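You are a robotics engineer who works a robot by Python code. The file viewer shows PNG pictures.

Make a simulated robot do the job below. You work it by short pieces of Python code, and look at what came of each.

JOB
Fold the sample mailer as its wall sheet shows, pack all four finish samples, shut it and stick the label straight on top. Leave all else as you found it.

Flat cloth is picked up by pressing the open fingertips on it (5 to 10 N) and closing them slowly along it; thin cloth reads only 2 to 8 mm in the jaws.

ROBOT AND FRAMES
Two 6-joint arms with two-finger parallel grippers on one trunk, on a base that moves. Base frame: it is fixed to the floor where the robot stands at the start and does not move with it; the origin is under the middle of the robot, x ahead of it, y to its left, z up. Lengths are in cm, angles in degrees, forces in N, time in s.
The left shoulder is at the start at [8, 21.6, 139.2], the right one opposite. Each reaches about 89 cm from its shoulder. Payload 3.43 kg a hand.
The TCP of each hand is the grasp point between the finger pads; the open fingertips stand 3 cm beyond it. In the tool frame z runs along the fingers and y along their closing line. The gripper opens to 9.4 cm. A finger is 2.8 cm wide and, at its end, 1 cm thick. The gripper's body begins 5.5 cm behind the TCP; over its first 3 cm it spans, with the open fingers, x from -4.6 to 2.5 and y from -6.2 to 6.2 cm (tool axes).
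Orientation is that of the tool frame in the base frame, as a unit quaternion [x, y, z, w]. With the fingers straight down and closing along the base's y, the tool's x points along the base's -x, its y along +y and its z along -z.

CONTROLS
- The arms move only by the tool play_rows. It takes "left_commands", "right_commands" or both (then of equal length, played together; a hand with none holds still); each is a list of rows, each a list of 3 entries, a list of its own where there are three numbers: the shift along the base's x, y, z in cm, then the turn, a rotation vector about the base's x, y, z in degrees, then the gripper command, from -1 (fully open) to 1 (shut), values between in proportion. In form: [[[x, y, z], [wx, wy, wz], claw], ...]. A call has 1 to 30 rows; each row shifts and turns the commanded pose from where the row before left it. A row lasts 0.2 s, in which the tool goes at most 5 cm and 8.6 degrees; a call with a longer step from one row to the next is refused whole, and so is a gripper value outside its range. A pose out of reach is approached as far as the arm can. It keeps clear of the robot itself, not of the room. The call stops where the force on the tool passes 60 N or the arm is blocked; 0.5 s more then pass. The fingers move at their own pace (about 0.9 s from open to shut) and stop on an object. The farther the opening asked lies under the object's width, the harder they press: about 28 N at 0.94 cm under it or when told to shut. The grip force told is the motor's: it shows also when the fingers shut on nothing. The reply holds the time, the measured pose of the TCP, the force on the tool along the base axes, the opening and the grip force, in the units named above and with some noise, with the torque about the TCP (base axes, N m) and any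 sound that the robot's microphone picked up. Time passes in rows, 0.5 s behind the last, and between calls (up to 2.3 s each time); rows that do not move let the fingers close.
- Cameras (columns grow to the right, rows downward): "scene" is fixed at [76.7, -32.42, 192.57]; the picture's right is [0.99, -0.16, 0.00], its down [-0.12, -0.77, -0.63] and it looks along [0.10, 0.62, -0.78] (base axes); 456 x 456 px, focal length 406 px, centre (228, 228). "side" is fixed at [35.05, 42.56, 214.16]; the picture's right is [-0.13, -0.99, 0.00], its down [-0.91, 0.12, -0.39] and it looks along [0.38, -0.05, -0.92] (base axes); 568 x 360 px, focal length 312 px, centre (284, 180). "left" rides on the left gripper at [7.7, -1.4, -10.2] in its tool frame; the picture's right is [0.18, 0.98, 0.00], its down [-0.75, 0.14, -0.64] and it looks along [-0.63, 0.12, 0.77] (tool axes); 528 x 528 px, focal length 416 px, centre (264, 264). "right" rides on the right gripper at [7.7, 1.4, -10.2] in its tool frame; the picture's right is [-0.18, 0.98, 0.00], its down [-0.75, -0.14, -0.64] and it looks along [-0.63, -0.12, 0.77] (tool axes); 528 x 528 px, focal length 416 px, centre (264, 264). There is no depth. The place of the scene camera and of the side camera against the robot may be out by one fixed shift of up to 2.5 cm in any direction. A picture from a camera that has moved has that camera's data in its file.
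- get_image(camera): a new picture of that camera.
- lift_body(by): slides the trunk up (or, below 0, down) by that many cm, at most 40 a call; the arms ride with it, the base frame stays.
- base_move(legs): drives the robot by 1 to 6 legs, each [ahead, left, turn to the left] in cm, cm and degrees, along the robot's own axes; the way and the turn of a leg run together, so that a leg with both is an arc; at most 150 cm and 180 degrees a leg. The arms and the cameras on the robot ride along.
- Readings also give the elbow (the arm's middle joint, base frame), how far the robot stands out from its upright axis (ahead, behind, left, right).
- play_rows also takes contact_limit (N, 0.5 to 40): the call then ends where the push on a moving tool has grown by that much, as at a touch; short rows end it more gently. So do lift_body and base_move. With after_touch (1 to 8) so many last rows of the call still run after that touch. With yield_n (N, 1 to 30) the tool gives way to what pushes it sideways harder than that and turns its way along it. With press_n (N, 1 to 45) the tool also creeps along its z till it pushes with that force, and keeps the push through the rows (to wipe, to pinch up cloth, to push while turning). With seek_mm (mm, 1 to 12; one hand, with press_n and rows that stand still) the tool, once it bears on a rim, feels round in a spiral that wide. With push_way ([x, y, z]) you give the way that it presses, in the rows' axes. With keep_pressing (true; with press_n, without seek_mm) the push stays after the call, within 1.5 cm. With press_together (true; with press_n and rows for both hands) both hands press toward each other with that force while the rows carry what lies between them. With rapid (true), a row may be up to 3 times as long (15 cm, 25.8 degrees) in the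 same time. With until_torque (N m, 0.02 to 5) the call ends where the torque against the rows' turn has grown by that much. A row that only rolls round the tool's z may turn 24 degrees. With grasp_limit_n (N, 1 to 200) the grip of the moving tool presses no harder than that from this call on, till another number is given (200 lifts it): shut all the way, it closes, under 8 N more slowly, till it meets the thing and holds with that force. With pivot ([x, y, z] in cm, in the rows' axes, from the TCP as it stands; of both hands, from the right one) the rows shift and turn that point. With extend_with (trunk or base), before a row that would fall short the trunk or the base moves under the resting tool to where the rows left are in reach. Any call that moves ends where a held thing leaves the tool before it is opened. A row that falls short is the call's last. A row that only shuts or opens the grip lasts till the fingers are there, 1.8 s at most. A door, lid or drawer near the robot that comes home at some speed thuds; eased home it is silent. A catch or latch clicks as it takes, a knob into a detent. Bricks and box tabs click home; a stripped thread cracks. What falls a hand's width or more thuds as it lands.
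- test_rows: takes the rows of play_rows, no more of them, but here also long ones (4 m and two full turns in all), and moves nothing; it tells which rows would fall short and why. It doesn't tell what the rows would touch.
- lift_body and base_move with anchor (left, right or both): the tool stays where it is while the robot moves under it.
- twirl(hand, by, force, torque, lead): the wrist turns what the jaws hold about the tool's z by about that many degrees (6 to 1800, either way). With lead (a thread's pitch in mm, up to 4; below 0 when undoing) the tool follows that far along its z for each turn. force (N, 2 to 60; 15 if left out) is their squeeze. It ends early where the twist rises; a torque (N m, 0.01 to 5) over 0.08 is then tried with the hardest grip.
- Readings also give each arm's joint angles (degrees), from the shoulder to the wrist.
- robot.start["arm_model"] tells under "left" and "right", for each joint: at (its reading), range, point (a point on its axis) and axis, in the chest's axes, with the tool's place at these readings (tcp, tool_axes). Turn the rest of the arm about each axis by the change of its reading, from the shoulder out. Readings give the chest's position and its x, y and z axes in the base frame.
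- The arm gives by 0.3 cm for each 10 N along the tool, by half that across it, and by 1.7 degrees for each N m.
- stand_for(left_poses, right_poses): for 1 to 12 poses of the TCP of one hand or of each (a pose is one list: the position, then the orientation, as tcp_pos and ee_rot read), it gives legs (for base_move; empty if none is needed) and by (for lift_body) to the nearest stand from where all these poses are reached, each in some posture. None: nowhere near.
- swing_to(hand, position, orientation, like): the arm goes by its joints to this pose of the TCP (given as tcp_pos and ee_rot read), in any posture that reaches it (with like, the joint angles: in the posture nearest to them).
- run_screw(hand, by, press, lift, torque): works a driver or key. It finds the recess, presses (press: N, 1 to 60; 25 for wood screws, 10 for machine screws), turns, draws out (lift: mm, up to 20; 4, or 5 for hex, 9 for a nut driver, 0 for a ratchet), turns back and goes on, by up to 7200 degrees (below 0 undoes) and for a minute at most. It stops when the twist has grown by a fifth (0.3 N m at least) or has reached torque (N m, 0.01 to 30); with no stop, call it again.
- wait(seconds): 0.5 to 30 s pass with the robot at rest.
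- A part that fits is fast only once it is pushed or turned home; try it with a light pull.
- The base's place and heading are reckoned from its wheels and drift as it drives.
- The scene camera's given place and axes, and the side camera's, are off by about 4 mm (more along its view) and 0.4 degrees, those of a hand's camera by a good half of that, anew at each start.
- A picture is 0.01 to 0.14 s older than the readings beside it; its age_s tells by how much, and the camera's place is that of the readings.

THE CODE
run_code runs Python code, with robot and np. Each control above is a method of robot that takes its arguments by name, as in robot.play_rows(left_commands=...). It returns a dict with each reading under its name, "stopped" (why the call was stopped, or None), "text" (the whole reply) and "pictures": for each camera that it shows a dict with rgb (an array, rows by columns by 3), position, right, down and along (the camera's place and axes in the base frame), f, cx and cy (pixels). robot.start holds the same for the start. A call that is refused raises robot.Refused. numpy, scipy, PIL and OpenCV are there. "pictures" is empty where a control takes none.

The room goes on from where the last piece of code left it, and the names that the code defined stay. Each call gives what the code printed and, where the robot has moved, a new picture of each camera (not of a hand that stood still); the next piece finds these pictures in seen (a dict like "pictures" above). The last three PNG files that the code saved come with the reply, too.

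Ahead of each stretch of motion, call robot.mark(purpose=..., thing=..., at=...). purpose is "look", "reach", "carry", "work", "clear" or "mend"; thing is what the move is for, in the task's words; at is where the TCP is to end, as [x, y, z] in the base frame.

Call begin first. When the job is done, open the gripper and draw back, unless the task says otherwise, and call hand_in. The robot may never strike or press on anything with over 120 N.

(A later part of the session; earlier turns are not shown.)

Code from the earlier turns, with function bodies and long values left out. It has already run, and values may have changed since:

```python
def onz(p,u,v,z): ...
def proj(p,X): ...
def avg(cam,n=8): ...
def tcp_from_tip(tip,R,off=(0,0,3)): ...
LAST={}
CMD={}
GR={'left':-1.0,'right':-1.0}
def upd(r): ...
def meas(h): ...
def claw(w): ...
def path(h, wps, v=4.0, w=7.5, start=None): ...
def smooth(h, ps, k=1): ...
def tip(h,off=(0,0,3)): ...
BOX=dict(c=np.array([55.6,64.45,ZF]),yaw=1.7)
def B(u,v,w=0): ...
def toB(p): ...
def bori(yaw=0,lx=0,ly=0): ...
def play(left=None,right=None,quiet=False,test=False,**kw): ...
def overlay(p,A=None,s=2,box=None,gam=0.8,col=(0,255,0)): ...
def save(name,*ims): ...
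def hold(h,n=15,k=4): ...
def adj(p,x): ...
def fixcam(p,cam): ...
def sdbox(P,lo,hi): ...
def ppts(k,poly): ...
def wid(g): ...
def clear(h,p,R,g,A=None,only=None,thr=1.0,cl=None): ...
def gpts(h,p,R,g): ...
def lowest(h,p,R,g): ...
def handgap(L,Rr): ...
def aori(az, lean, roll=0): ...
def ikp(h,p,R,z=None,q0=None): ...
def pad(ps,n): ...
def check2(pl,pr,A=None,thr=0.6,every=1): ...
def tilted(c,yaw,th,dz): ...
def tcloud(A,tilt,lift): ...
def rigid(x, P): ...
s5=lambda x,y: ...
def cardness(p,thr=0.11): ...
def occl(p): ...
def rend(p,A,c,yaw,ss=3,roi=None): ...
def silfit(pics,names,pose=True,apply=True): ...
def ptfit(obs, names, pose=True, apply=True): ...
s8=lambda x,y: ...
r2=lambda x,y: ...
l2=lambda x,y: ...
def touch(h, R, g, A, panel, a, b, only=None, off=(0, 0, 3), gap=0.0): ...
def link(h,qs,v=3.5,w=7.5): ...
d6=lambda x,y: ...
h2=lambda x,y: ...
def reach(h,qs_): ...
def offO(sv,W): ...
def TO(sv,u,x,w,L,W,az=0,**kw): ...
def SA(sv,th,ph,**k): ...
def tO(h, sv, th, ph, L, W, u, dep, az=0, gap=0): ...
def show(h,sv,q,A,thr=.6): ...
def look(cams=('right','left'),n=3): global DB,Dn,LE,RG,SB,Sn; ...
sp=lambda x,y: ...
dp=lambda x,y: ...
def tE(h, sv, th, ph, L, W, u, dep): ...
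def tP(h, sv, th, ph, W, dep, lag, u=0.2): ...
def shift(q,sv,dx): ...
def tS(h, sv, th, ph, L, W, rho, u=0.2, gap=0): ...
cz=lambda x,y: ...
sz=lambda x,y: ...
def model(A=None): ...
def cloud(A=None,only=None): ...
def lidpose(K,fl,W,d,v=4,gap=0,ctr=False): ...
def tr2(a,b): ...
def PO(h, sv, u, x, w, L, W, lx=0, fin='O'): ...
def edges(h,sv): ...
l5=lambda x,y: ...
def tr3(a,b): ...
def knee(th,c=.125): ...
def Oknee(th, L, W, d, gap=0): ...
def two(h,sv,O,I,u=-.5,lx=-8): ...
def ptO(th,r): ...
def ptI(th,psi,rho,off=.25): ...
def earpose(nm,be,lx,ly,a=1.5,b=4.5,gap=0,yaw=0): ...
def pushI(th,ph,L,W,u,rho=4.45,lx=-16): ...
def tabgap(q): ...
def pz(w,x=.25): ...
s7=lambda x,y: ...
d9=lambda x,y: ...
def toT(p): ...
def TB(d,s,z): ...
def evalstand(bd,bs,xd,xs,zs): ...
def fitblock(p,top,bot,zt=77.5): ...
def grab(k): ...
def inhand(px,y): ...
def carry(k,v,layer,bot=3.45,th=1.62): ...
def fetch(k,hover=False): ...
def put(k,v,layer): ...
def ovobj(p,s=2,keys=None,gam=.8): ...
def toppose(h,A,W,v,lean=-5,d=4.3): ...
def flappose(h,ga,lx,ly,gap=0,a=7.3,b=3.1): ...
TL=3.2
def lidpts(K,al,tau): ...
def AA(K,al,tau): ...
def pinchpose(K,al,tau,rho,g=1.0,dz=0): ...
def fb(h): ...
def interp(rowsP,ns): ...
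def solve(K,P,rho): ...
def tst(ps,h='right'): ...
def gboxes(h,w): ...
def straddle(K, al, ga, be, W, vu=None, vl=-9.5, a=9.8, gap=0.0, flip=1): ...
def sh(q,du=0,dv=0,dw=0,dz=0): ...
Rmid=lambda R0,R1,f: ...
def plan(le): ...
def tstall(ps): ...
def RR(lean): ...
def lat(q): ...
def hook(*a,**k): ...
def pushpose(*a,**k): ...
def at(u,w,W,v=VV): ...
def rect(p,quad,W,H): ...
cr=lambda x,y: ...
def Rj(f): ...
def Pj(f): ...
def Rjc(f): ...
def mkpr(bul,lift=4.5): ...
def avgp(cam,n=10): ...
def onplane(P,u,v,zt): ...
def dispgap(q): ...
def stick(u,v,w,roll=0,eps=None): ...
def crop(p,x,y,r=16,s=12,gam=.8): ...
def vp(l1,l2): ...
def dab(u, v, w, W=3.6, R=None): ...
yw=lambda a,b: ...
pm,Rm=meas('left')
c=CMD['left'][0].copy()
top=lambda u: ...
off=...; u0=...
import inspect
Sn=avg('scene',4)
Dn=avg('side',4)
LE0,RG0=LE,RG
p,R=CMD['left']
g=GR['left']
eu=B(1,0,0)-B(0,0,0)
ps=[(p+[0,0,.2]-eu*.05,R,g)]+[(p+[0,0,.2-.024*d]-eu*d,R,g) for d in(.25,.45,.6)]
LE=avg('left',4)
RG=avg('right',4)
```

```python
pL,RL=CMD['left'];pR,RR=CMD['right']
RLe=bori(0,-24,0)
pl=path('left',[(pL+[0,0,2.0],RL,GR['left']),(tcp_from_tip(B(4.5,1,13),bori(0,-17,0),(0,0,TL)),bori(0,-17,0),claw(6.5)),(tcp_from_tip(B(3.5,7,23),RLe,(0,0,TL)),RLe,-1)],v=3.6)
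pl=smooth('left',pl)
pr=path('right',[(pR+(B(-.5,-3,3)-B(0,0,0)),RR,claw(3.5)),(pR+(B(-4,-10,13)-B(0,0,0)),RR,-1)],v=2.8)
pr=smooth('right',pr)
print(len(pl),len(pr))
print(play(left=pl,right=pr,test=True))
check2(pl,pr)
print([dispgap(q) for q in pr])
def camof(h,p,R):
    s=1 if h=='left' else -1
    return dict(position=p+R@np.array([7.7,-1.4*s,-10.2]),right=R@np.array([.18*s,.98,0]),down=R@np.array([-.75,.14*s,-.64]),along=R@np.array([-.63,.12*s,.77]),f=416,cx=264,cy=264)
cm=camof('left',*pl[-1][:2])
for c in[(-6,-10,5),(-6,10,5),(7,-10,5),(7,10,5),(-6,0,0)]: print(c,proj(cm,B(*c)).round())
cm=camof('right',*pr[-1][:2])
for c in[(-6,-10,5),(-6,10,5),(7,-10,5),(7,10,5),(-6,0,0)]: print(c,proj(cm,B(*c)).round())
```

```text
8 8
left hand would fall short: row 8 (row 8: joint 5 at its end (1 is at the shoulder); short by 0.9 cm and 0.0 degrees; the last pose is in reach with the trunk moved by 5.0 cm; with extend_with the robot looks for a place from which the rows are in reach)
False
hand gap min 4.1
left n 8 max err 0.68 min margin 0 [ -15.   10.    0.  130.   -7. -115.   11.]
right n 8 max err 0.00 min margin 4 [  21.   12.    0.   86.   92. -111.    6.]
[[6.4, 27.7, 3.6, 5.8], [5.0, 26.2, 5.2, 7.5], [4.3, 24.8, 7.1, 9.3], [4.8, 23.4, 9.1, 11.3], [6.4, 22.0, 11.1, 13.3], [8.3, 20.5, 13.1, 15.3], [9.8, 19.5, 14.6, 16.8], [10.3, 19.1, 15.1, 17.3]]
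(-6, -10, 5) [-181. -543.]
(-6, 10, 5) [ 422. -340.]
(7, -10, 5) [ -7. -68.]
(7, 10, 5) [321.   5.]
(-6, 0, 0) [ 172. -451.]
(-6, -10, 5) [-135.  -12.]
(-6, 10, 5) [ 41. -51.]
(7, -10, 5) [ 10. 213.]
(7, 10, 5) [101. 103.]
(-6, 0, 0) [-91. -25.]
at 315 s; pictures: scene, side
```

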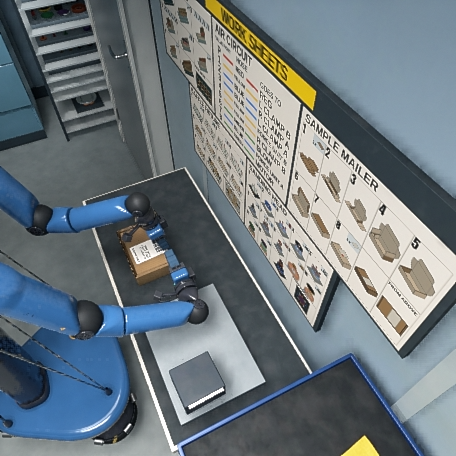

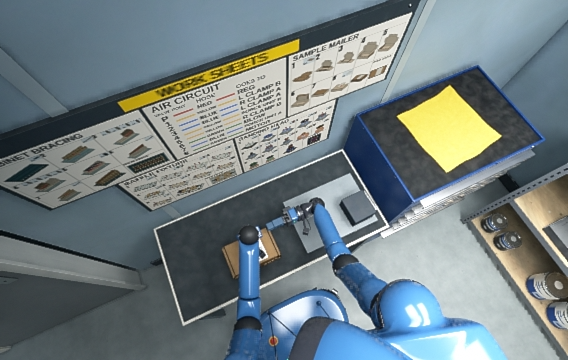

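```python
res=[]
for u in(-16,-13,-10,-7,-4):
  for v in(2,6,10):
    for w in(14,17,20):
      for ly in(-10,-16,-22,-28):
        R=bori(0,ly,0);p=tcp_from_tip(B(u,v,w),R,(0,0,TL))
        cm=camof('left',p,R)
        px=np.array([proj(cm,B(*c)) for c in[(-6,-5,5),(-6,1,5),(7,-5,5),(7,1,5)]])
        if px[:,1].min()>5 and px[:,0].min()>5 and px[:,0].max()<520 and px[:,1].max()<300: res.append((u,v,w,ly,px.round().astype(int).tolist()))
for x in res: print(x)
```

```text
(-16, 2, 14, -16, [[142, 181], [231, 195], [151, 281], [216, 289]])
(-16, 2, 14, -22, [[144, 160], [234, 175], [156, 254], [220, 263]])
(-16, 2, 14, -28, [[146, 138], [237, 154], [160, 227], [223, 236]])
(-16, 2, 17, -10, [[149, 174], [231, 188], [153, 282], [216, 290]])
(-16, 2, 17, -16, [[151, 151], [235, 165], [158, 254], [219, 263]])
(-16, 2, 17, -22, [[153, 127], [238, 142], [162, 227], [223, 236]])
(-16, 2, 17, -28, [[154, 103], [241, 119], [166, 199], [227, 209]])
(-16, 2, 20, -10, [[157, 150], [235, 163], [159, 258], [219, 267]])
(-16, 2, 20, -16, [[159, 124], [238, 138], [163, 230], [223, 239]])
(-16, 2, 20, -22, [[161, 98], [242, 113], [167, 202], [227, 211]])
(-16, 2, 20, -28, [[162, 70], [246, 86], [171, 173], [231, 183]])
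(-16, 6, 14, -16, [[80, 171], [172, 186], [107, 275], [173, 284]])
(-16, 6, 14, -22, [[82, 149], [174, 165], [112, 247], [177, 257]])
(-16, 6, 14, -28, [[83, 127], [177, 143], [116, 220], [181, 230]])
(-16, 6, 17, -10, [[91, 165], [177, 179], [110, 276], [174, 285]])
(-16, 6, 17, -16, [[93, 141], [179, 156], [115, 248], [178, 257]])
(-16, 6, 17, -22, [[94, 117], [182, 132], [120, 221], [182, 230]])
(-16, 6, 17, -28, [[94, 91], [184, 108], [123, 192], [186, 202]])
(-16, 6, 20, -10, [[103, 141], [183, 154], [118, 253], [179, 261]])
(-16, 6, 20, -16, [[104, 115], [186, 129], [123, 224], [183, 233]])
(-16, 6, 20, -22, [[105, 87], [188, 103], [127, 196], [187, 205]])
(-16, 6, 20, -28, [[104, 59], [191, 76], [130, 167], [191, 177]])
(-16, 10, 14, -16, [[16, 161], [111, 176], [61, 269], [129, 278]])
(-16, 10, 14, -22, [[17, 138], [113, 155], [67, 241], [134, 250]])
(-16, 10, 14, -28, [[17, 116], [115, 132], [72, 213], [138, 223]])
(-16, 10, 17, -10, [[32, 155], [120, 170], [66, 270], [132, 279]])
(-16, 10, 17, -16, [[33, 131], [122, 146], [72, 242], [137, 251]])
(-16, 10, 17, -22, [[33, 106], [124, 122], [76, 214], [141, 224]])
(-16, 10, 17, -28, [[31, 80], [124, 97], [80, 186], [145, 196]])
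(-16, 10, 20, -10, [[48, 131], [130, 145], [76, 247], [139, 256]])
(-16, 10, 20, -16, [[48, 104], [132, 119], [81, 218], [143, 227]])
(-16, 10, 20, -22, [[47, 77], [133, 93], [85, 189], [147, 199]])
(-16, 10, 20, -28, [[44, 47], [134, 64], [88, 160], [150, 170]])
(-13, 2, 14, -10, [[137, 166], [233, 182], [145, 289], [215, 298]])
(-13, 2, 14, -16, [[139, 146], [236, 163], [150, 263], [219, 272]])
(-13, 2, 14, -22, [[140, 126], [239, 143], [154, 237], [222, 247]])
(-13, 2, 14, -28, [[141, 105], [242, 124], [158, 211], [226, 222]])
(-13, 2, 17, -10, [[147, 138], [237, 154], [152, 262], [219, 271]])
(-13, 2, 17, -16, [[149, 116], [240, 132], [156, 236], [222, 245]])
(-13, 2, 17, -22, [[150, 92], [243, 110], [160, 209], [226, 219]])
(-13, 2, 17, -28, [[150, 68], [247, 86], [164, 182], [230, 193]])
(-13, 2, 20, -10, [[156, 115], [240, 130], [159, 238], [222, 247]])
(-13, 2, 20, -16, [[158, 89], [243, 105], [163, 211], [225, 221]])
(-13, 2, 20, -22, [[159, 62], [247, 79], [166, 183], [229, 194]])
(-13, 2, 20, -28, [[159, 33], [251, 52], [169, 155], [233, 166]])
(-13, 6, 14, -10, [[69, 155], [170, 171], [97, 283], [169, 292]])
(-13, 6, 14, -16, [[70, 135], [172, 152], [102, 256], [173, 266]])
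(-13, 6, 14, -22, [[71, 114], [173, 132], [107, 230], [177, 240]])
(-13, 6, 14, -28, [[70, 92], [175, 111], [111, 204], [181, 215]])
(-13, 6, 17, -10, [[85, 128], [178, 144], [107, 256], [175, 265]])
(-13, 6, 17, -16, [[85, 104], [180, 121], [111, 229], [179, 239]])
(-13, 6, 17, -22, [[85, 80], [181, 98], [115, 202], [182, 213]])
(-13, 6, 17, -28, [[83, 54], [183, 74], [118, 175], [186, 186]])
(-13, 6, 20, -10, [[98, 104], [184, 120], [115, 232], [180, 241]])
(-13, 6, 20, -16, [[98, 77], [187, 94], [119, 204], [184, 214]])
(-13, 6, 20, -22, [[97, 50], [189, 68], [123, 176], [187, 187]])
(-13, 6, 20, -28, [[95, 20], [190, 39], [125, 148], [191, 159]])
(-13, 10, 17, -10, [[20, 116], [116, 133], [60, 249], [129, 259]])
(-13, 10, 17, -16, [[19, 92], [117, 110], [65, 222], [134, 232]])
(-13, 10, 17, -22, [[17, 67], [117, 86], [69, 195], [138, 206]])
(-13, 10, 17, -28, [[13, 41], [117, 61], [72, 167], [141, 179]])
(-13, 10, 20, -10, [[38, 93], [127, 109], [71, 225], [137, 235]])
(-13, 10, 20, -16, [[37, 66], [128, 83], [75, 197], [141, 208]])
(-13, 10, 20, -22, [[33, 37], [128, 56], [78, 169], [145, 180]])
(-13, 10, 20, -28, [[29, 6], [127, 27], [80, 140], [148, 151]])
(-10, 2, 14, -10, [[134, 123], [239, 142], [143, 267], [218, 277]])
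(-10, 2, 14, -16, [[134, 104], [242, 124], [148, 243], [222, 253]])
(-10, 2, 14, -22, [[135, 84], [245, 105], [151, 218], [225, 229]])
(-10, 2, 14, -28, [[134, 64], [248, 86], [155, 193], [228, 205]])
(-10, 2, 17, -10, [[145, 96], [243, 114], [151, 240], [222, 250]])
(-10, 2, 17, -16, [[146, 73], [246, 92], [155, 214], [225, 225]])
(-10, 2, 17, -22, [[146, 49], [249, 70], [158, 189], [229, 200]])
(-10, 2, 17, -28, [[145, 24], [253, 46], [161, 163], [233, 175]])
(-10, 2, 20, -10, [[155, 73], [246, 91], [158, 215], [225, 226]])
(-10, 2, 20, -16, [[156, 46], [249, 65], [162, 189], [229, 200]])
(-10, 2, 20, -22, [[156, 18], [254, 38], [165, 162], [232, 173]])
(-10, 6, 14, -10, [[60, 110], [170, 129], [92, 260], [169, 270]])
(-10, 6, 14, -16, [[59, 90], [171, 111], [97, 235], [173, 246]])
(-10, 6, 14, -22, [[57, 70], [172, 91], [101, 210], [176, 222]])
(-10, 6, 14, -28, [[54, 49], [173, 72], [104, 185], [180, 197]])
(-10, 6, 17, -10, [[77, 84], [179, 102], [103, 233], [175, 243]])
(-10, 6, 17, -16, [[76, 60], [180, 80], [107, 207], [179, 218]])
(-10, 6, 17, -22, [[73, 35], [181, 56], [110, 181], [182, 193]])
(-10, 6, 17, -28, [[70, 8], [182, 31], [112, 155], [185, 167]])
(-10, 6, 20, -10, [[93, 61], [186, 79], [112, 208], [181, 219]])
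(-10, 6, 20, -16, [[91, 33], [188, 53], [116, 182], [184, 193]])
(-10, 10, 17, -10, [[7, 71], [112, 90], [53, 225], [127, 236]])
(-10, 10, 20, -10, [[27, 49], [124, 67], [65, 201], [135, 212]])
(-10, 10, 20, -16, [[23, 20], [124, 40], [68, 174], [139, 185]])
(-7, 2, 14, -10, [[130, 71], [247, 93], [142, 242], [222, 253]])
(-7, 2, 14, -16, [[129, 51], [250, 75], [145, 219], [225, 231]])
(-7, 2, 14, -22, [[128, 31], [253, 57], [149, 196], [228, 208]])
(-7, 2, 14, -28, [[126, 11], [256, 38], [151, 172], [232, 186]])
(-7, 2, 17, -10, [[143, 46], [250, 67], [150, 214], [226, 226]])
(-7, 2, 17, -16, [[143, 21], [254, 44], [153, 190], [229, 202]])
(-7, 2, 20, -10, [[154, 25], [253, 45], [158, 190], [229, 201]])
(-7, 6, 14, -10, [[48, 55], [170, 78], [86, 234], [169, 246]])
(-7, 6, 14, -16, [[44, 34], [171, 59], [90, 211], [172, 223]])
(-7, 6, 14, -22, [[40, 13], [171, 40], [93, 187], [176, 200]])
(-7, 6, 17, -10, [[69, 31], [180, 53], [98, 206], [176, 218]])
(-7, 6, 17, -16, [[65, 5], [180, 29], [101, 182], [179, 194]])
(-7, 6, 20, -10, [[86, 11], [188, 32], [109, 182], [182, 194]])
(-4, 2, 14, -10, [[126, 6], [256, 33], [140, 213], [226, 226]])
at 315 s; pictures: none, as the robot has not moved
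```

```python
for u,v,w,ly in[(-10,6,14,-28),(-10,2,14,-28),(-10,6,17,-28),(-13,6,14,-34),(-13,6,17,-36),(-13,6,15,-42),(-16,6,15,-42),(-16,8,16,-48),(-7,4,14,-22),(-7,2,14,-28),(-12,4,15,-38)]:
    R=bori(0,ly,0);p=tcp_from_tip(B(u,v,w),R,(0,0,TL));cm=camof('left',p,R)
    print((u,v,w,ly),ikp('left',p,R),np.array([proj(cm,B(*c)) for c in[(-6,-10,5),(-6,10,5),(7,-10,5),(7,10,5),(-6,0,0)]]).round().astype(int).tolist())
```

```text
(-10, 6, 14, -28) m6 [-29, -21, 141, -14, -96, 26] [[-51, 28], [337, 103], [38, 175], [287, 214], [170, 3]]
(-10, 2, 14, -28) m9 [-38, -17, 138, -17, -99, 33] [[34, 45], [405, 117], [91, 183], [333, 222], [239, 18]]
(-10, 6, 17, -28) m2 [-29, -18, 145, -14, -102, 24] [[-30, -12], [338, 64], [49, 144], [290, 184], [179, -31]]
(-13, 6, 14, -34) m3 [-39, -30, 144, -21, -87, 36] [[-27, 52], [327, 119], [53, 168], [284, 205], [173, 19]]
(-13, 6, 17, -36) !0.8 m0 [-41, -28, 147, -24, -91, 36] [[-13, 0], [332, 70], [62, 127], [289, 166], [181, -30]]
(-13, 6, 15, -42) m3 [-46, -34, 144, -30, -80, 44] [[-30, 2], [336, 76], [58, 119], [291, 160], [176, -37]]
(-16, 6, 15, -42) m1 [-56, -38, 146, -34, -83, 54] [[-2, 40], [322, 103], [69, 135], [285, 172], [180, 2]]
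(-16, 8, 16, -48) m0 [-58, -44, 147, -41, -77, 60] [[-42, -12], [299, 58], [48, 89], [271, 130], [149, -55]]
(-7, 4, 14, -22) m10 [-27, -10, 135, -11, -105, 24] [[-30, -1], [388, 84], [51, 181], [317, 222], [205, -13]]
(-7, 2, 14, -28) m12 [-34, -12, 135, -16, -99, 29] [[10, -13], [434, 75], [82, 161], [345, 204], [246, -35]]
(-12, 4, 15, -38) m4 [-45, -28, 143, -26, -87, 40] [[5, 14], [370, 87], [78, 137], [313, 177], [210, -22]]
at 315 s; pictures: none, as the robot has not moved
```

```python
RLe=bori(0,-27,0);Rm_=bori(0,-17,0)
pl=path('left',[(pL+[0,0,1.8],RL,GR['left']),(tcp_from_tip(B(2,-.6,11),Rm_,(0,0,TL)),Rm_,claw(6.2)),(tcp_from_tip(B(-9.5,3,16),RLe,(0,0,TL)),RLe,-1)],v=3.4)
pl=smooth('left',pl)
pr=path('right',[(pR+(B(-.7,-3,3)-B(0,0,0)),RR,claw(3.5)),(pR+(B(-6,-10,11)-B(0,0,0)),RR,-1)],v=2.7)
pr=smooth('right',pr)
print(len(pl),len(pr))
ok=play(left=pl,right=pr,test=True);print(ok)
check2(pl,pr)
print([dispgap(q) for q in pr])
print([toB(q[0]+q[1]@np.array([1.2,0,TL])).round(1).tolist() for q in pl])
if ok and min(min(dispgap(q)) for q in pr)>3:
    robot.mark(purpose='clear',thing='sample mailer',at=[float(a) for a in pl[-1][0]])
    r=play(left=pl,right=pr)
    LE=avg('left',5);RG=avg('right',5);Sn=avg('scene',6);Dn=avg('side',6)
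    save('a.png',overlay(LE,False,s=3,box=(0,0,528,330),gam=.8))
    save('c.png',overlay(RG,False,s=2,box=(0,0,528,400),gam=.8))
    save('b.png',overlay(Sn,False,s=4,box=(80,170,300,456),gam=1),overlay(Dn,False,s=4,box=(150,130,420,330),gam=1))
```

```text
8 8
True
hand gap min 3.8
left n 8 max err 0.00 min margin 6 [ -35.  -14.    0.  141.  -16. -104.   29.]
right n 8 max err 0.00 min margin 3 [  22.    9.    0.   87.   91. -112.    3.]
[[6.4, 27.7, 3.6, 5.8], [5.0, 26.2, 5.1, 7.4], [4.0, 24.8, 6.7, 8.9], [4.1, 23.4, 8.3, 10.5], [5.2, 21.9, 9.9, 12.1], [6.7, 20.5, 11.5, 13.7], [7.9, 19.5, 12.7, 14.9], [8.3, 19.1, 13.1, 15.3]]
[[4.3, -1.8, 6.6], [2.9, -1.3, 8.6], [0.6, -0.5, 10.4], [-2.0, 0.3, 11.8], [-4.9, 1.2, 13.0], [-7.7, 2.1, 14.2], [-9.8, 2.8, 15.2], [-10.6, 3.0, 15.5]]
left tcp [48.74 54.67 92.76] tipB [-9.49  2.76 16.19] err [ 0.18 -0.21  0.01] 0.4deg F [0.1, 0.3, -0.1] T [-0.03, 0.02, -0.03] w 9.4 gf 0.0 q [-36, -14, 0, 140, -16, -104, 29]
right tcp [66.81 33.61 95.18] tipB [ -0.46 -20.02  21.22] err [-0.    0.08 -0.04] 0.4deg F [0.3, 0.4, -0.3] T [-0.02, -0.01, -0.01] w 9.4 gf 0.1 q [23, 9, 0, 87, 91, -112, 3]
    clock: 317.0
at 317 s; pictures: scene, right, left, side, a.png, c.png, b.png
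```

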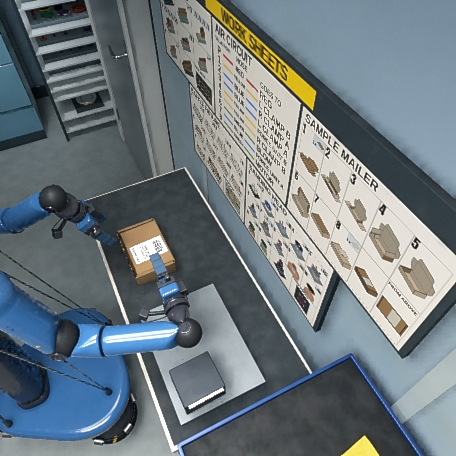

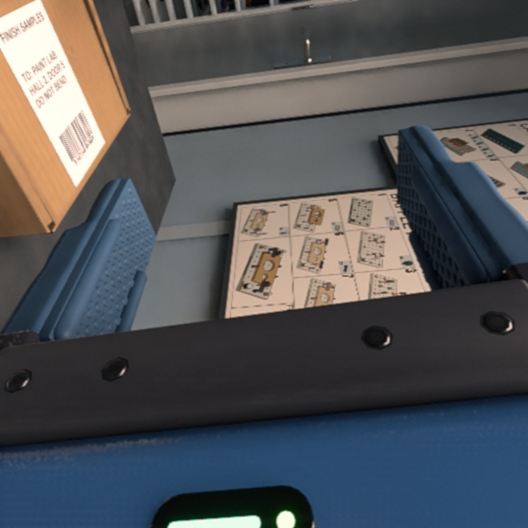

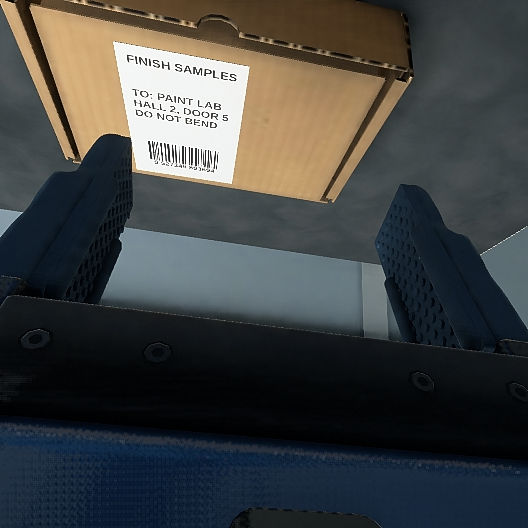

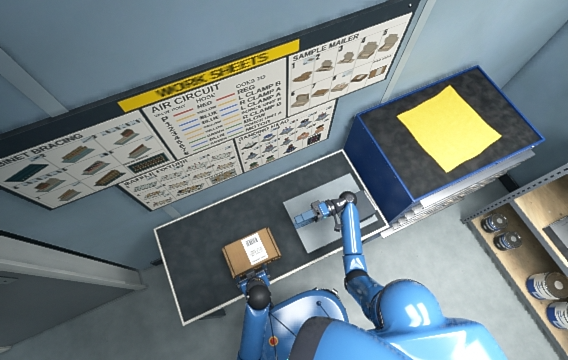

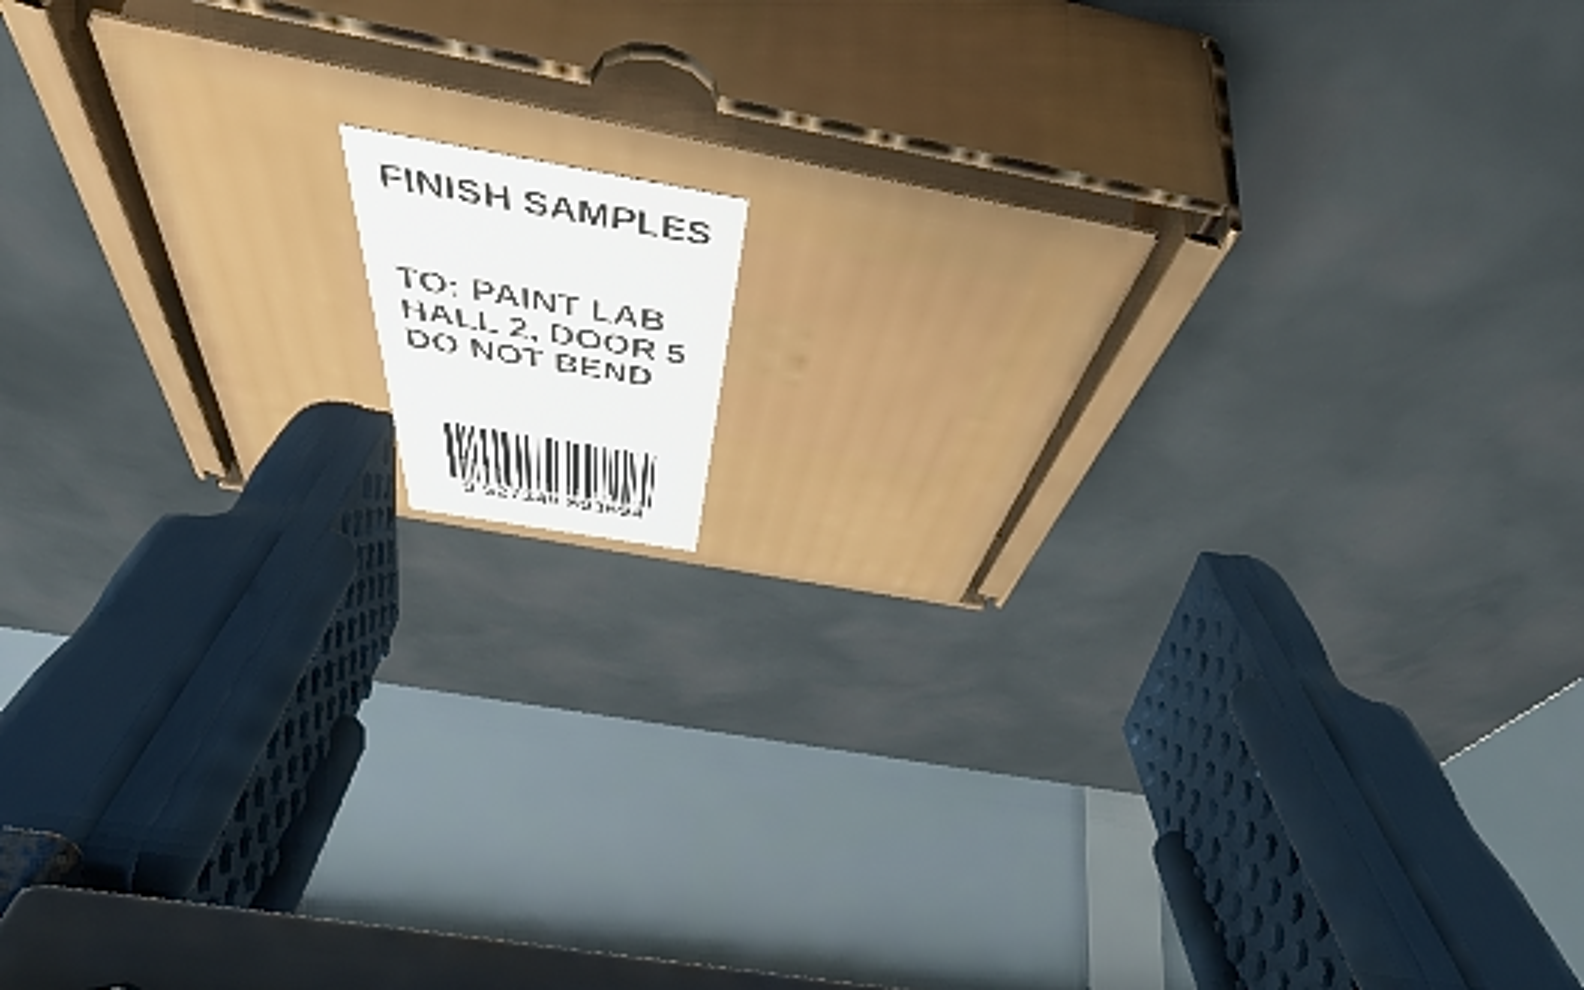

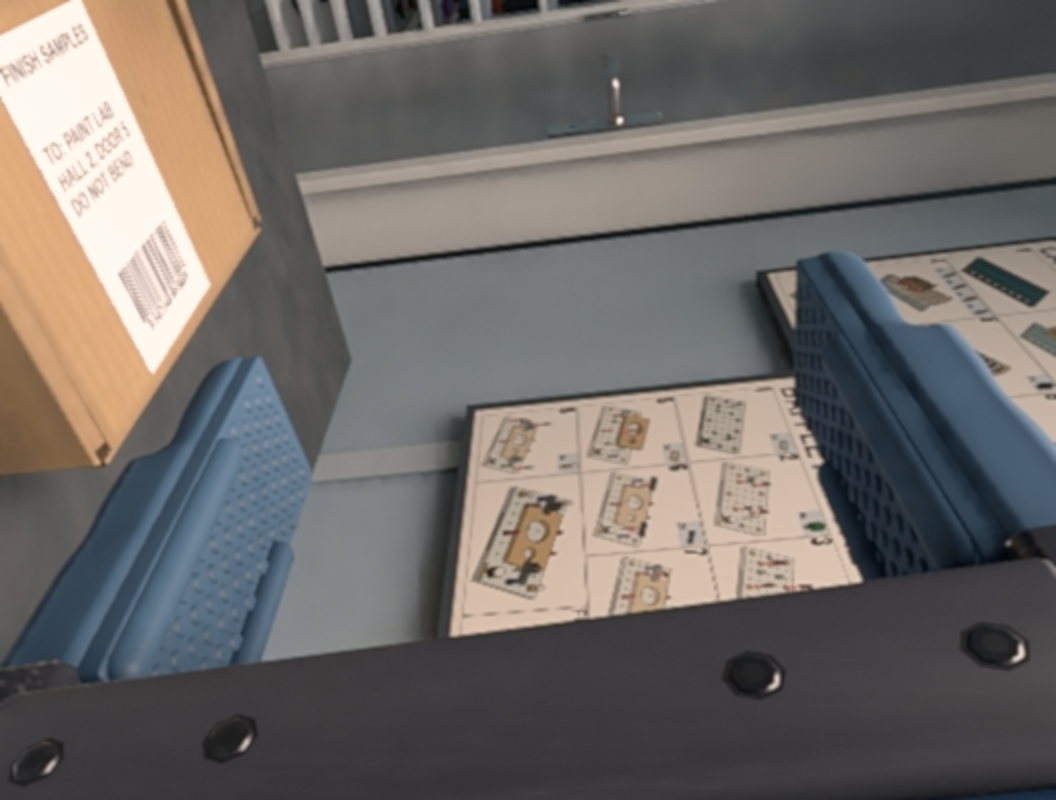

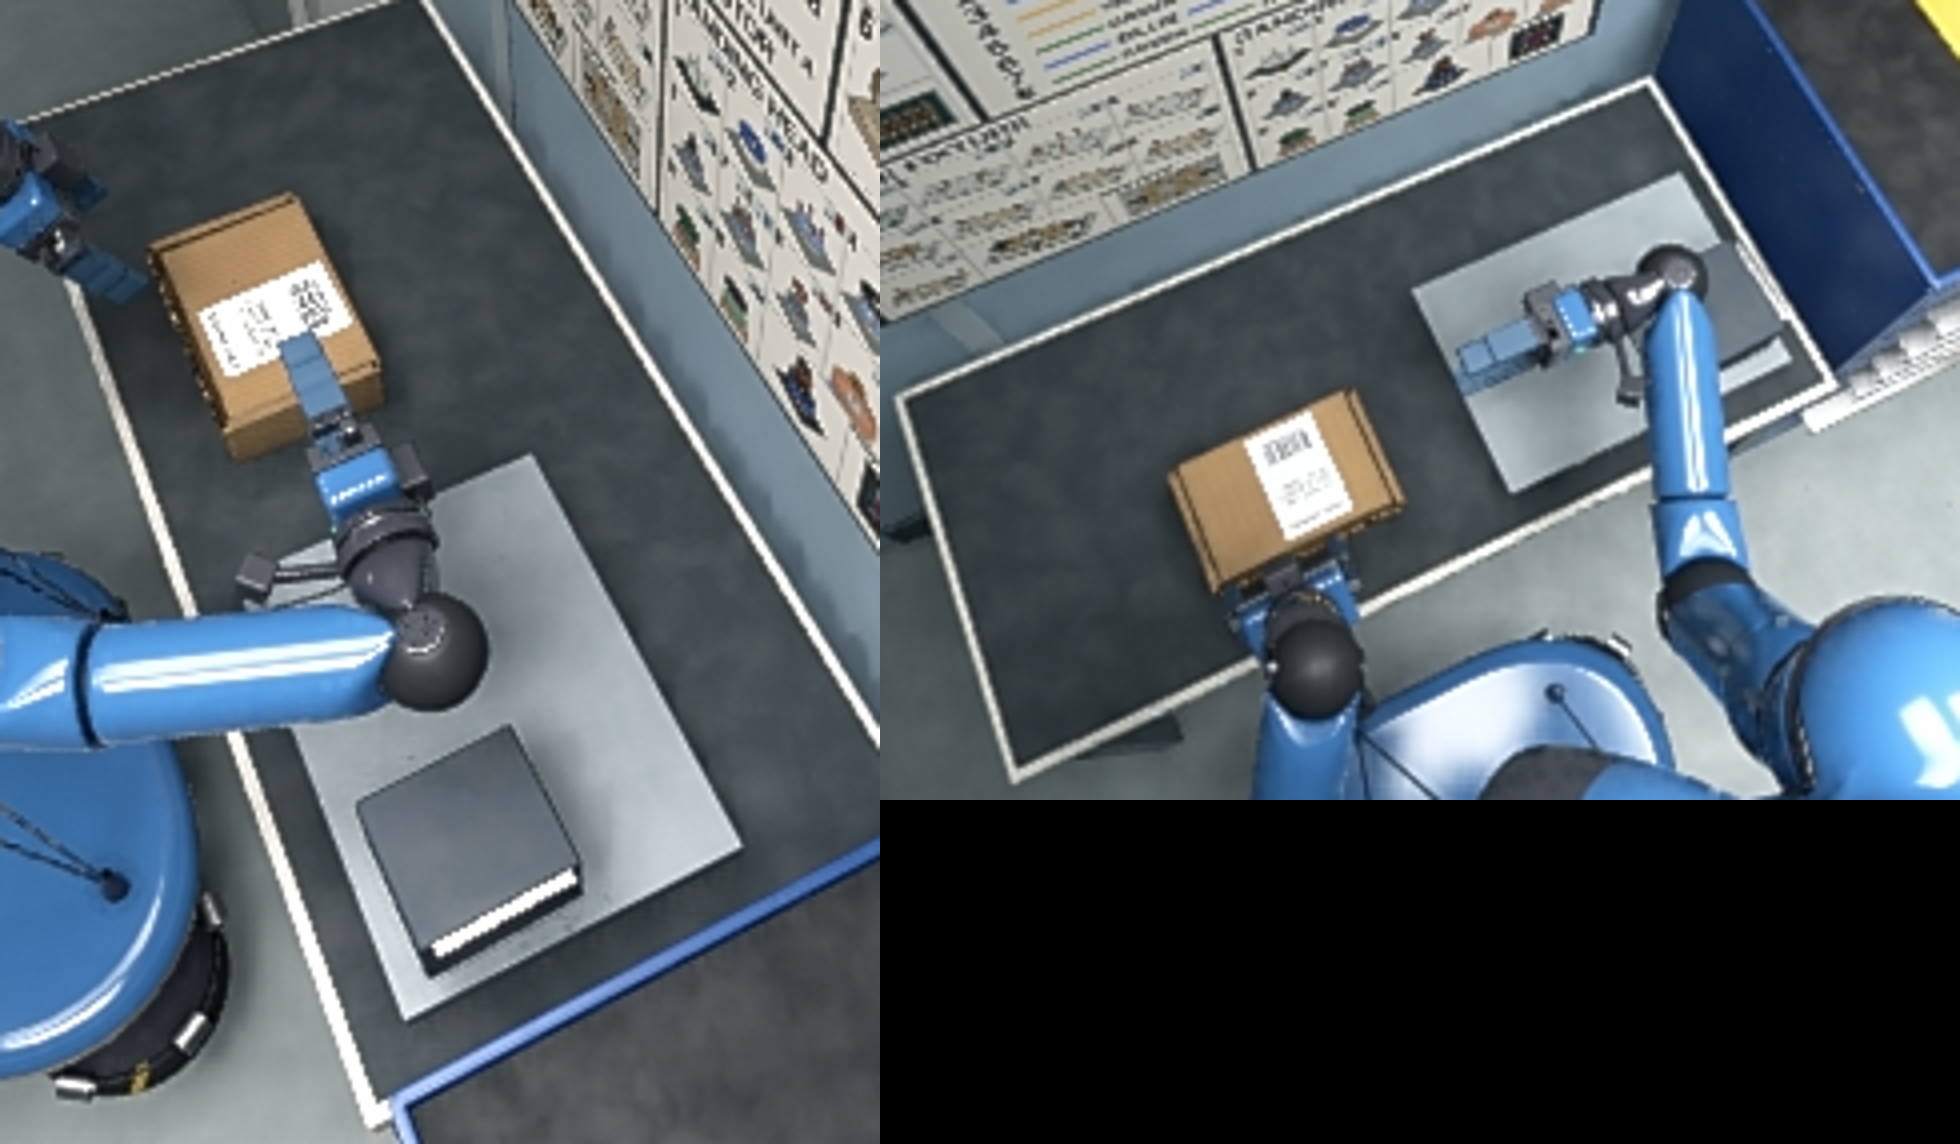

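```python
def onlid(px):
    P=onz(LE,np.array(px,float)/3,BOX['c'][2]+5.05) if True else None
    return toB(P)
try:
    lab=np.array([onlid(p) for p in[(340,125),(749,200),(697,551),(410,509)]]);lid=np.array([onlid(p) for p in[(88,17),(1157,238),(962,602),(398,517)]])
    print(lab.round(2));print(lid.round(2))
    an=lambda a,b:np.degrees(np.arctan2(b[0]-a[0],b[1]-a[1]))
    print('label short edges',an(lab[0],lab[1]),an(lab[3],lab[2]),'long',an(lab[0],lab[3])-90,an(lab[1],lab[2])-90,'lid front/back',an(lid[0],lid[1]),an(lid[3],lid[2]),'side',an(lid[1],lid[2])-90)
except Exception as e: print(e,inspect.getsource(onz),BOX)
S0=robot.start['pictures']['scene'];D0=robot.start['pictures']['side']
save('a.png',overlay(S0,False,s=2,box=(0,0,456,456),gam=1),overlay(Sn,False,s=2,box=(0,0,456,456),gam=1))
save('b.png',np.vstack([overlay(D0,False,s=2,box=(0,0,568,360),gam=1),overlay(Dn,False,s=2,box=(0,0,568,360),gam=1)]))
save('c.png',overlay(Sn,False,s=7,box=(280,105,456,360),gam=1))
```

```text
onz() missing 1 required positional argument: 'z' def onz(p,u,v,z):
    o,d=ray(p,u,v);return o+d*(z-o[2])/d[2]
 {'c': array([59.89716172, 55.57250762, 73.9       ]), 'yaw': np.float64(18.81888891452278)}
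at 317 s; pictures: a.png, b.png, c.png
```

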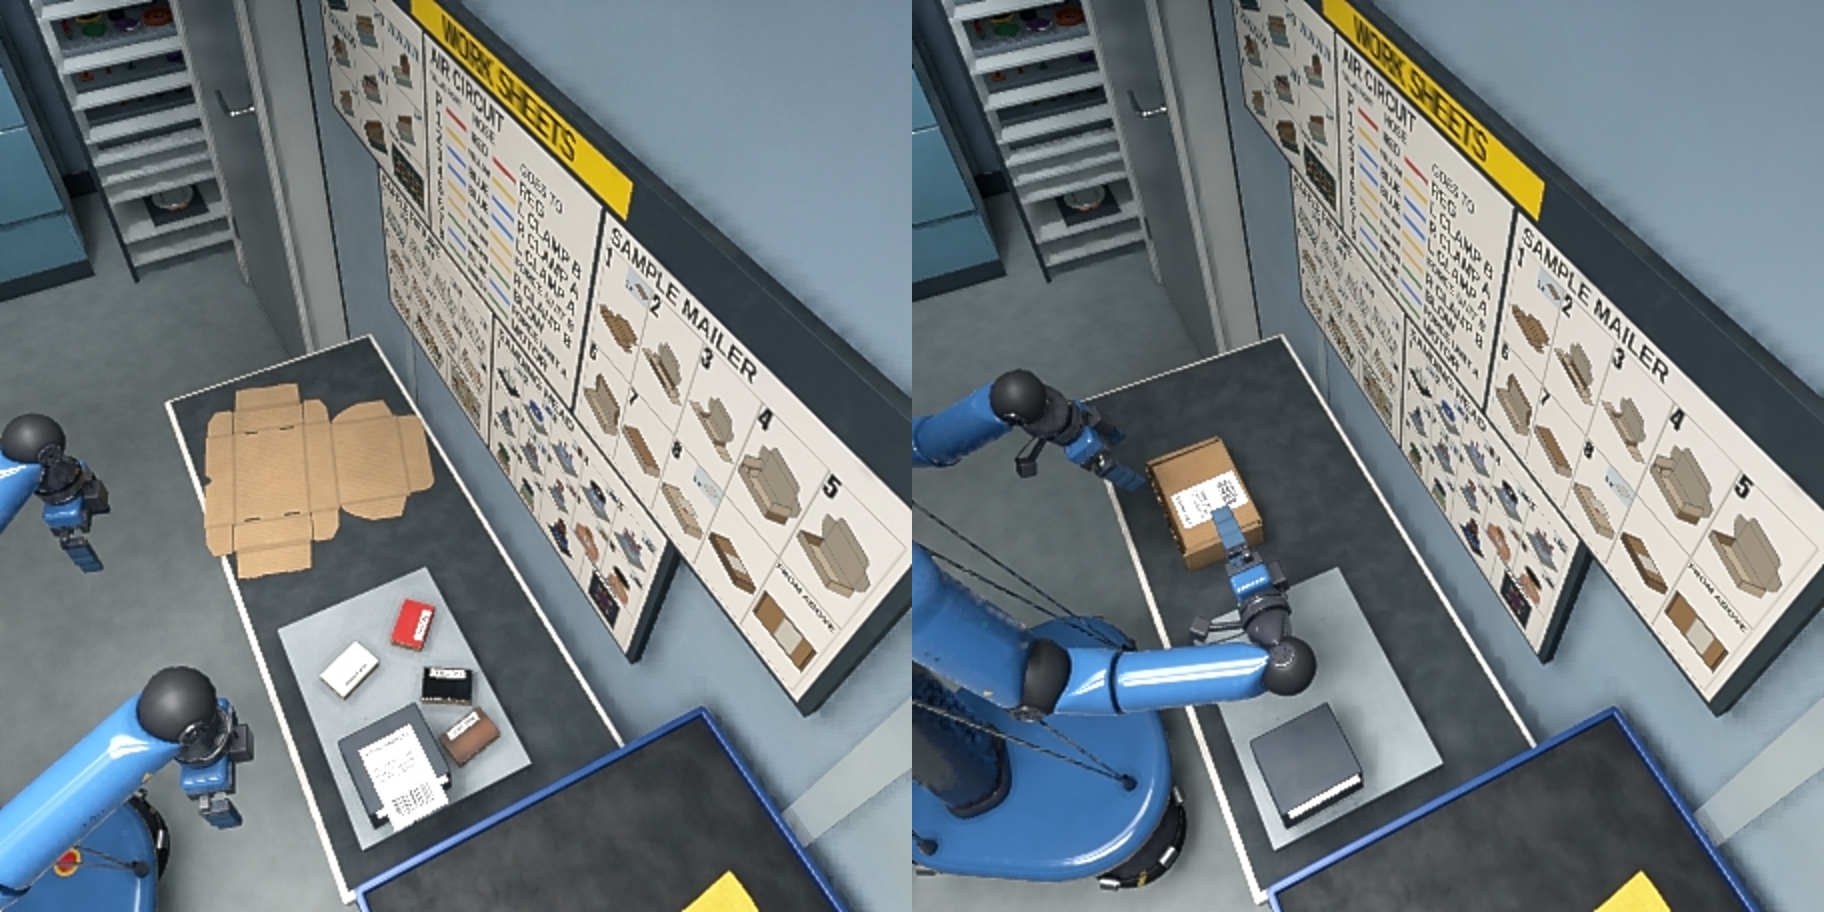

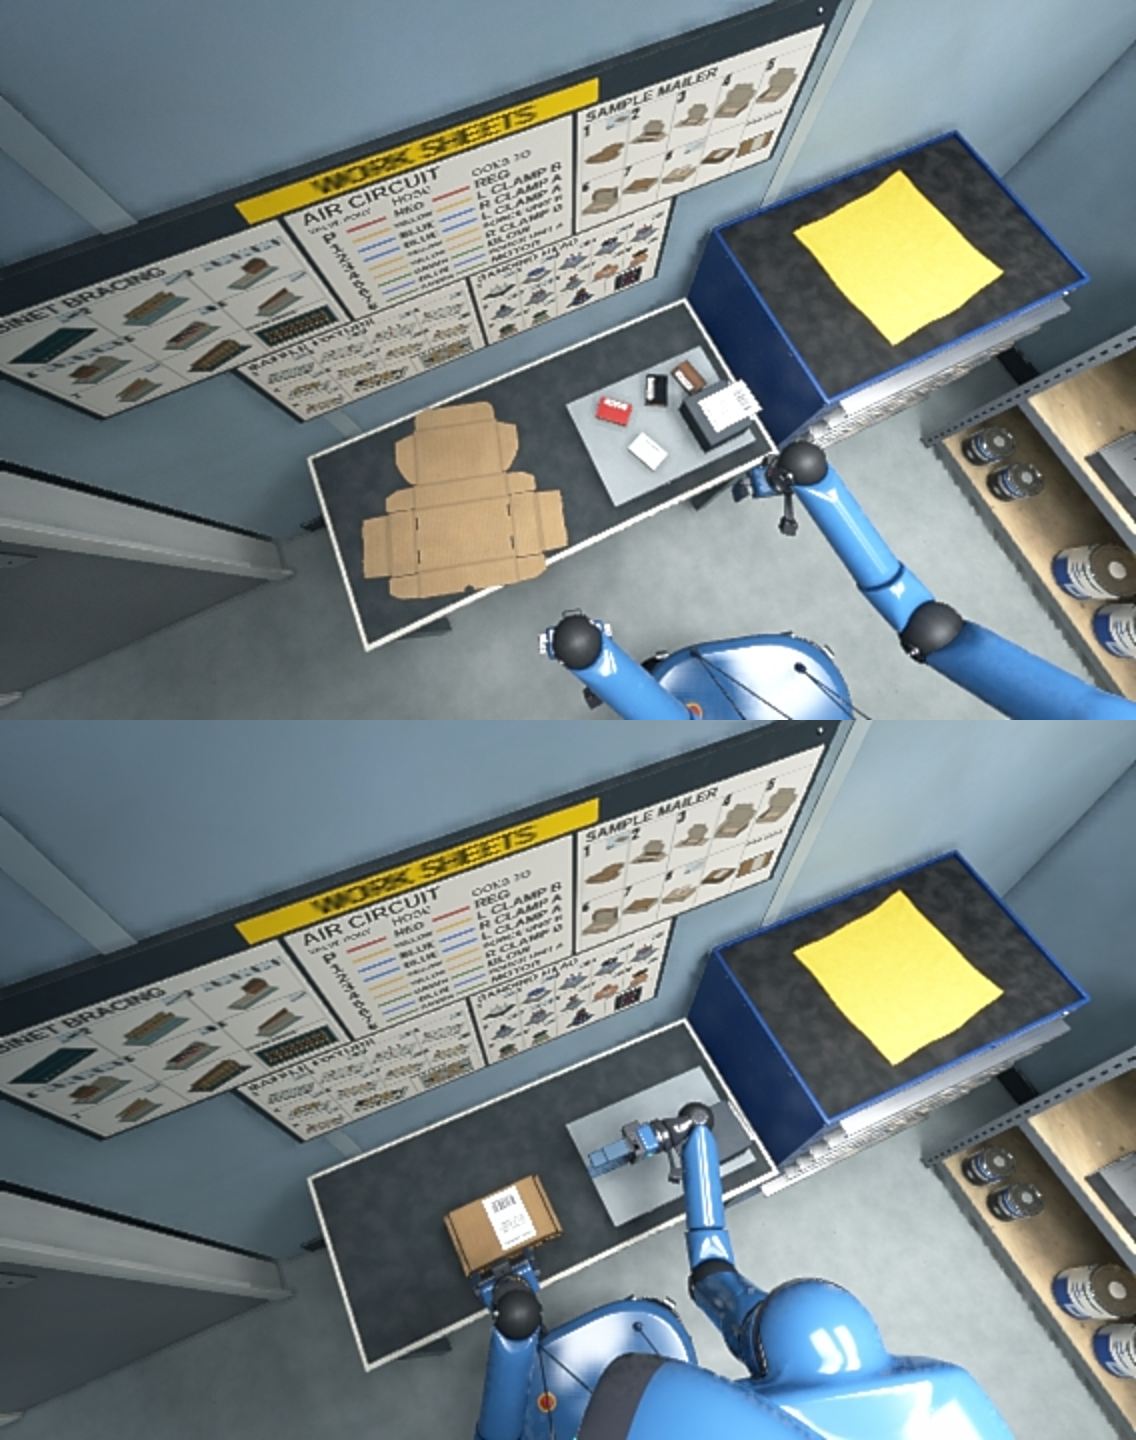

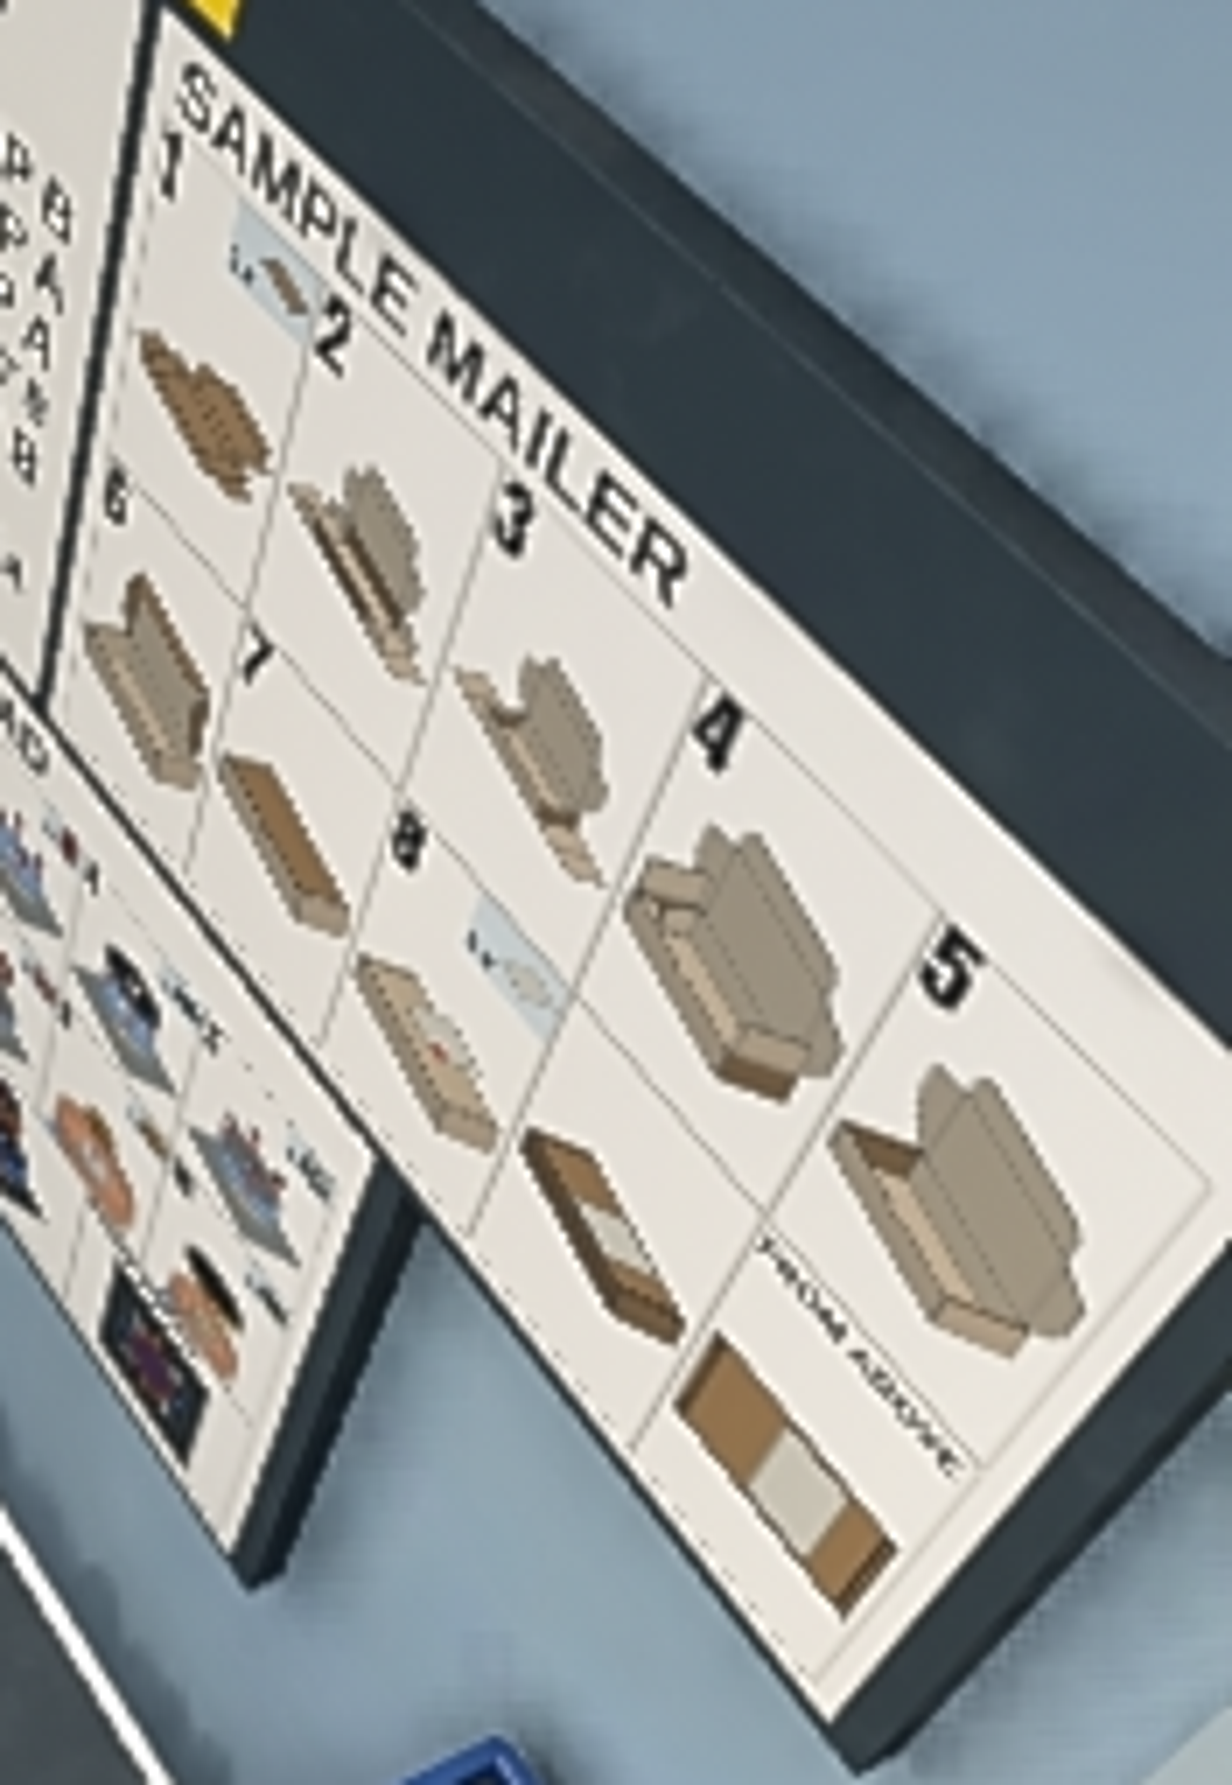

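```python
onlid=lambda px:toB(onz(LE,px[0]/3,px[1]/3,BOX['c'][2]+5.05))
lab=np.array([onlid(p) for p in[(340,125),(749,200),(697,551),(410,509)]]);lid=np.array([onlid(p) for p in[(88,17),(1157,238),(962,602),(398,517)]])
print(lab.round(2));print(lid.round(2))
an=lambda a,b:np.degrees(np.arctan2(b[0]-a[0],b[1]-a[1]))
print('label short edges',an(lab[0],lab[1]),an(lab[3],lab[2]),'long',an(lab[0],lab[3])-90,an(lab[1],lab[2])-90,'lid front/back',an(lid[0],lid[1]),an(lid[3],lid[2]),'side',an(lid[1],lid[2])-90)
```

```text
[[-5.15 -5.68  5.05]
 [-5.29  1.8   5.05]
 [ 6.5   1.95  5.05]
 [ 6.74 -5.77  5.05]]
[[-6.32 -9.62  5.05]
 [-6.25  9.42  5.05]
 [ 6.88  9.56  5.05]
 [ 7.21 -6.14  5.05]]
label short edges -1.0534336417175731 -1.7289295362035622 long 0.43649294057699706 -0.7343838410911872 lid front/back 0.21024358206041205 -1.201094186246097 side -0.6194673901669319
at 317 s; pictures: none, as the robot has not moved
```

Request:
hand_in()

```text
Handed in.
```

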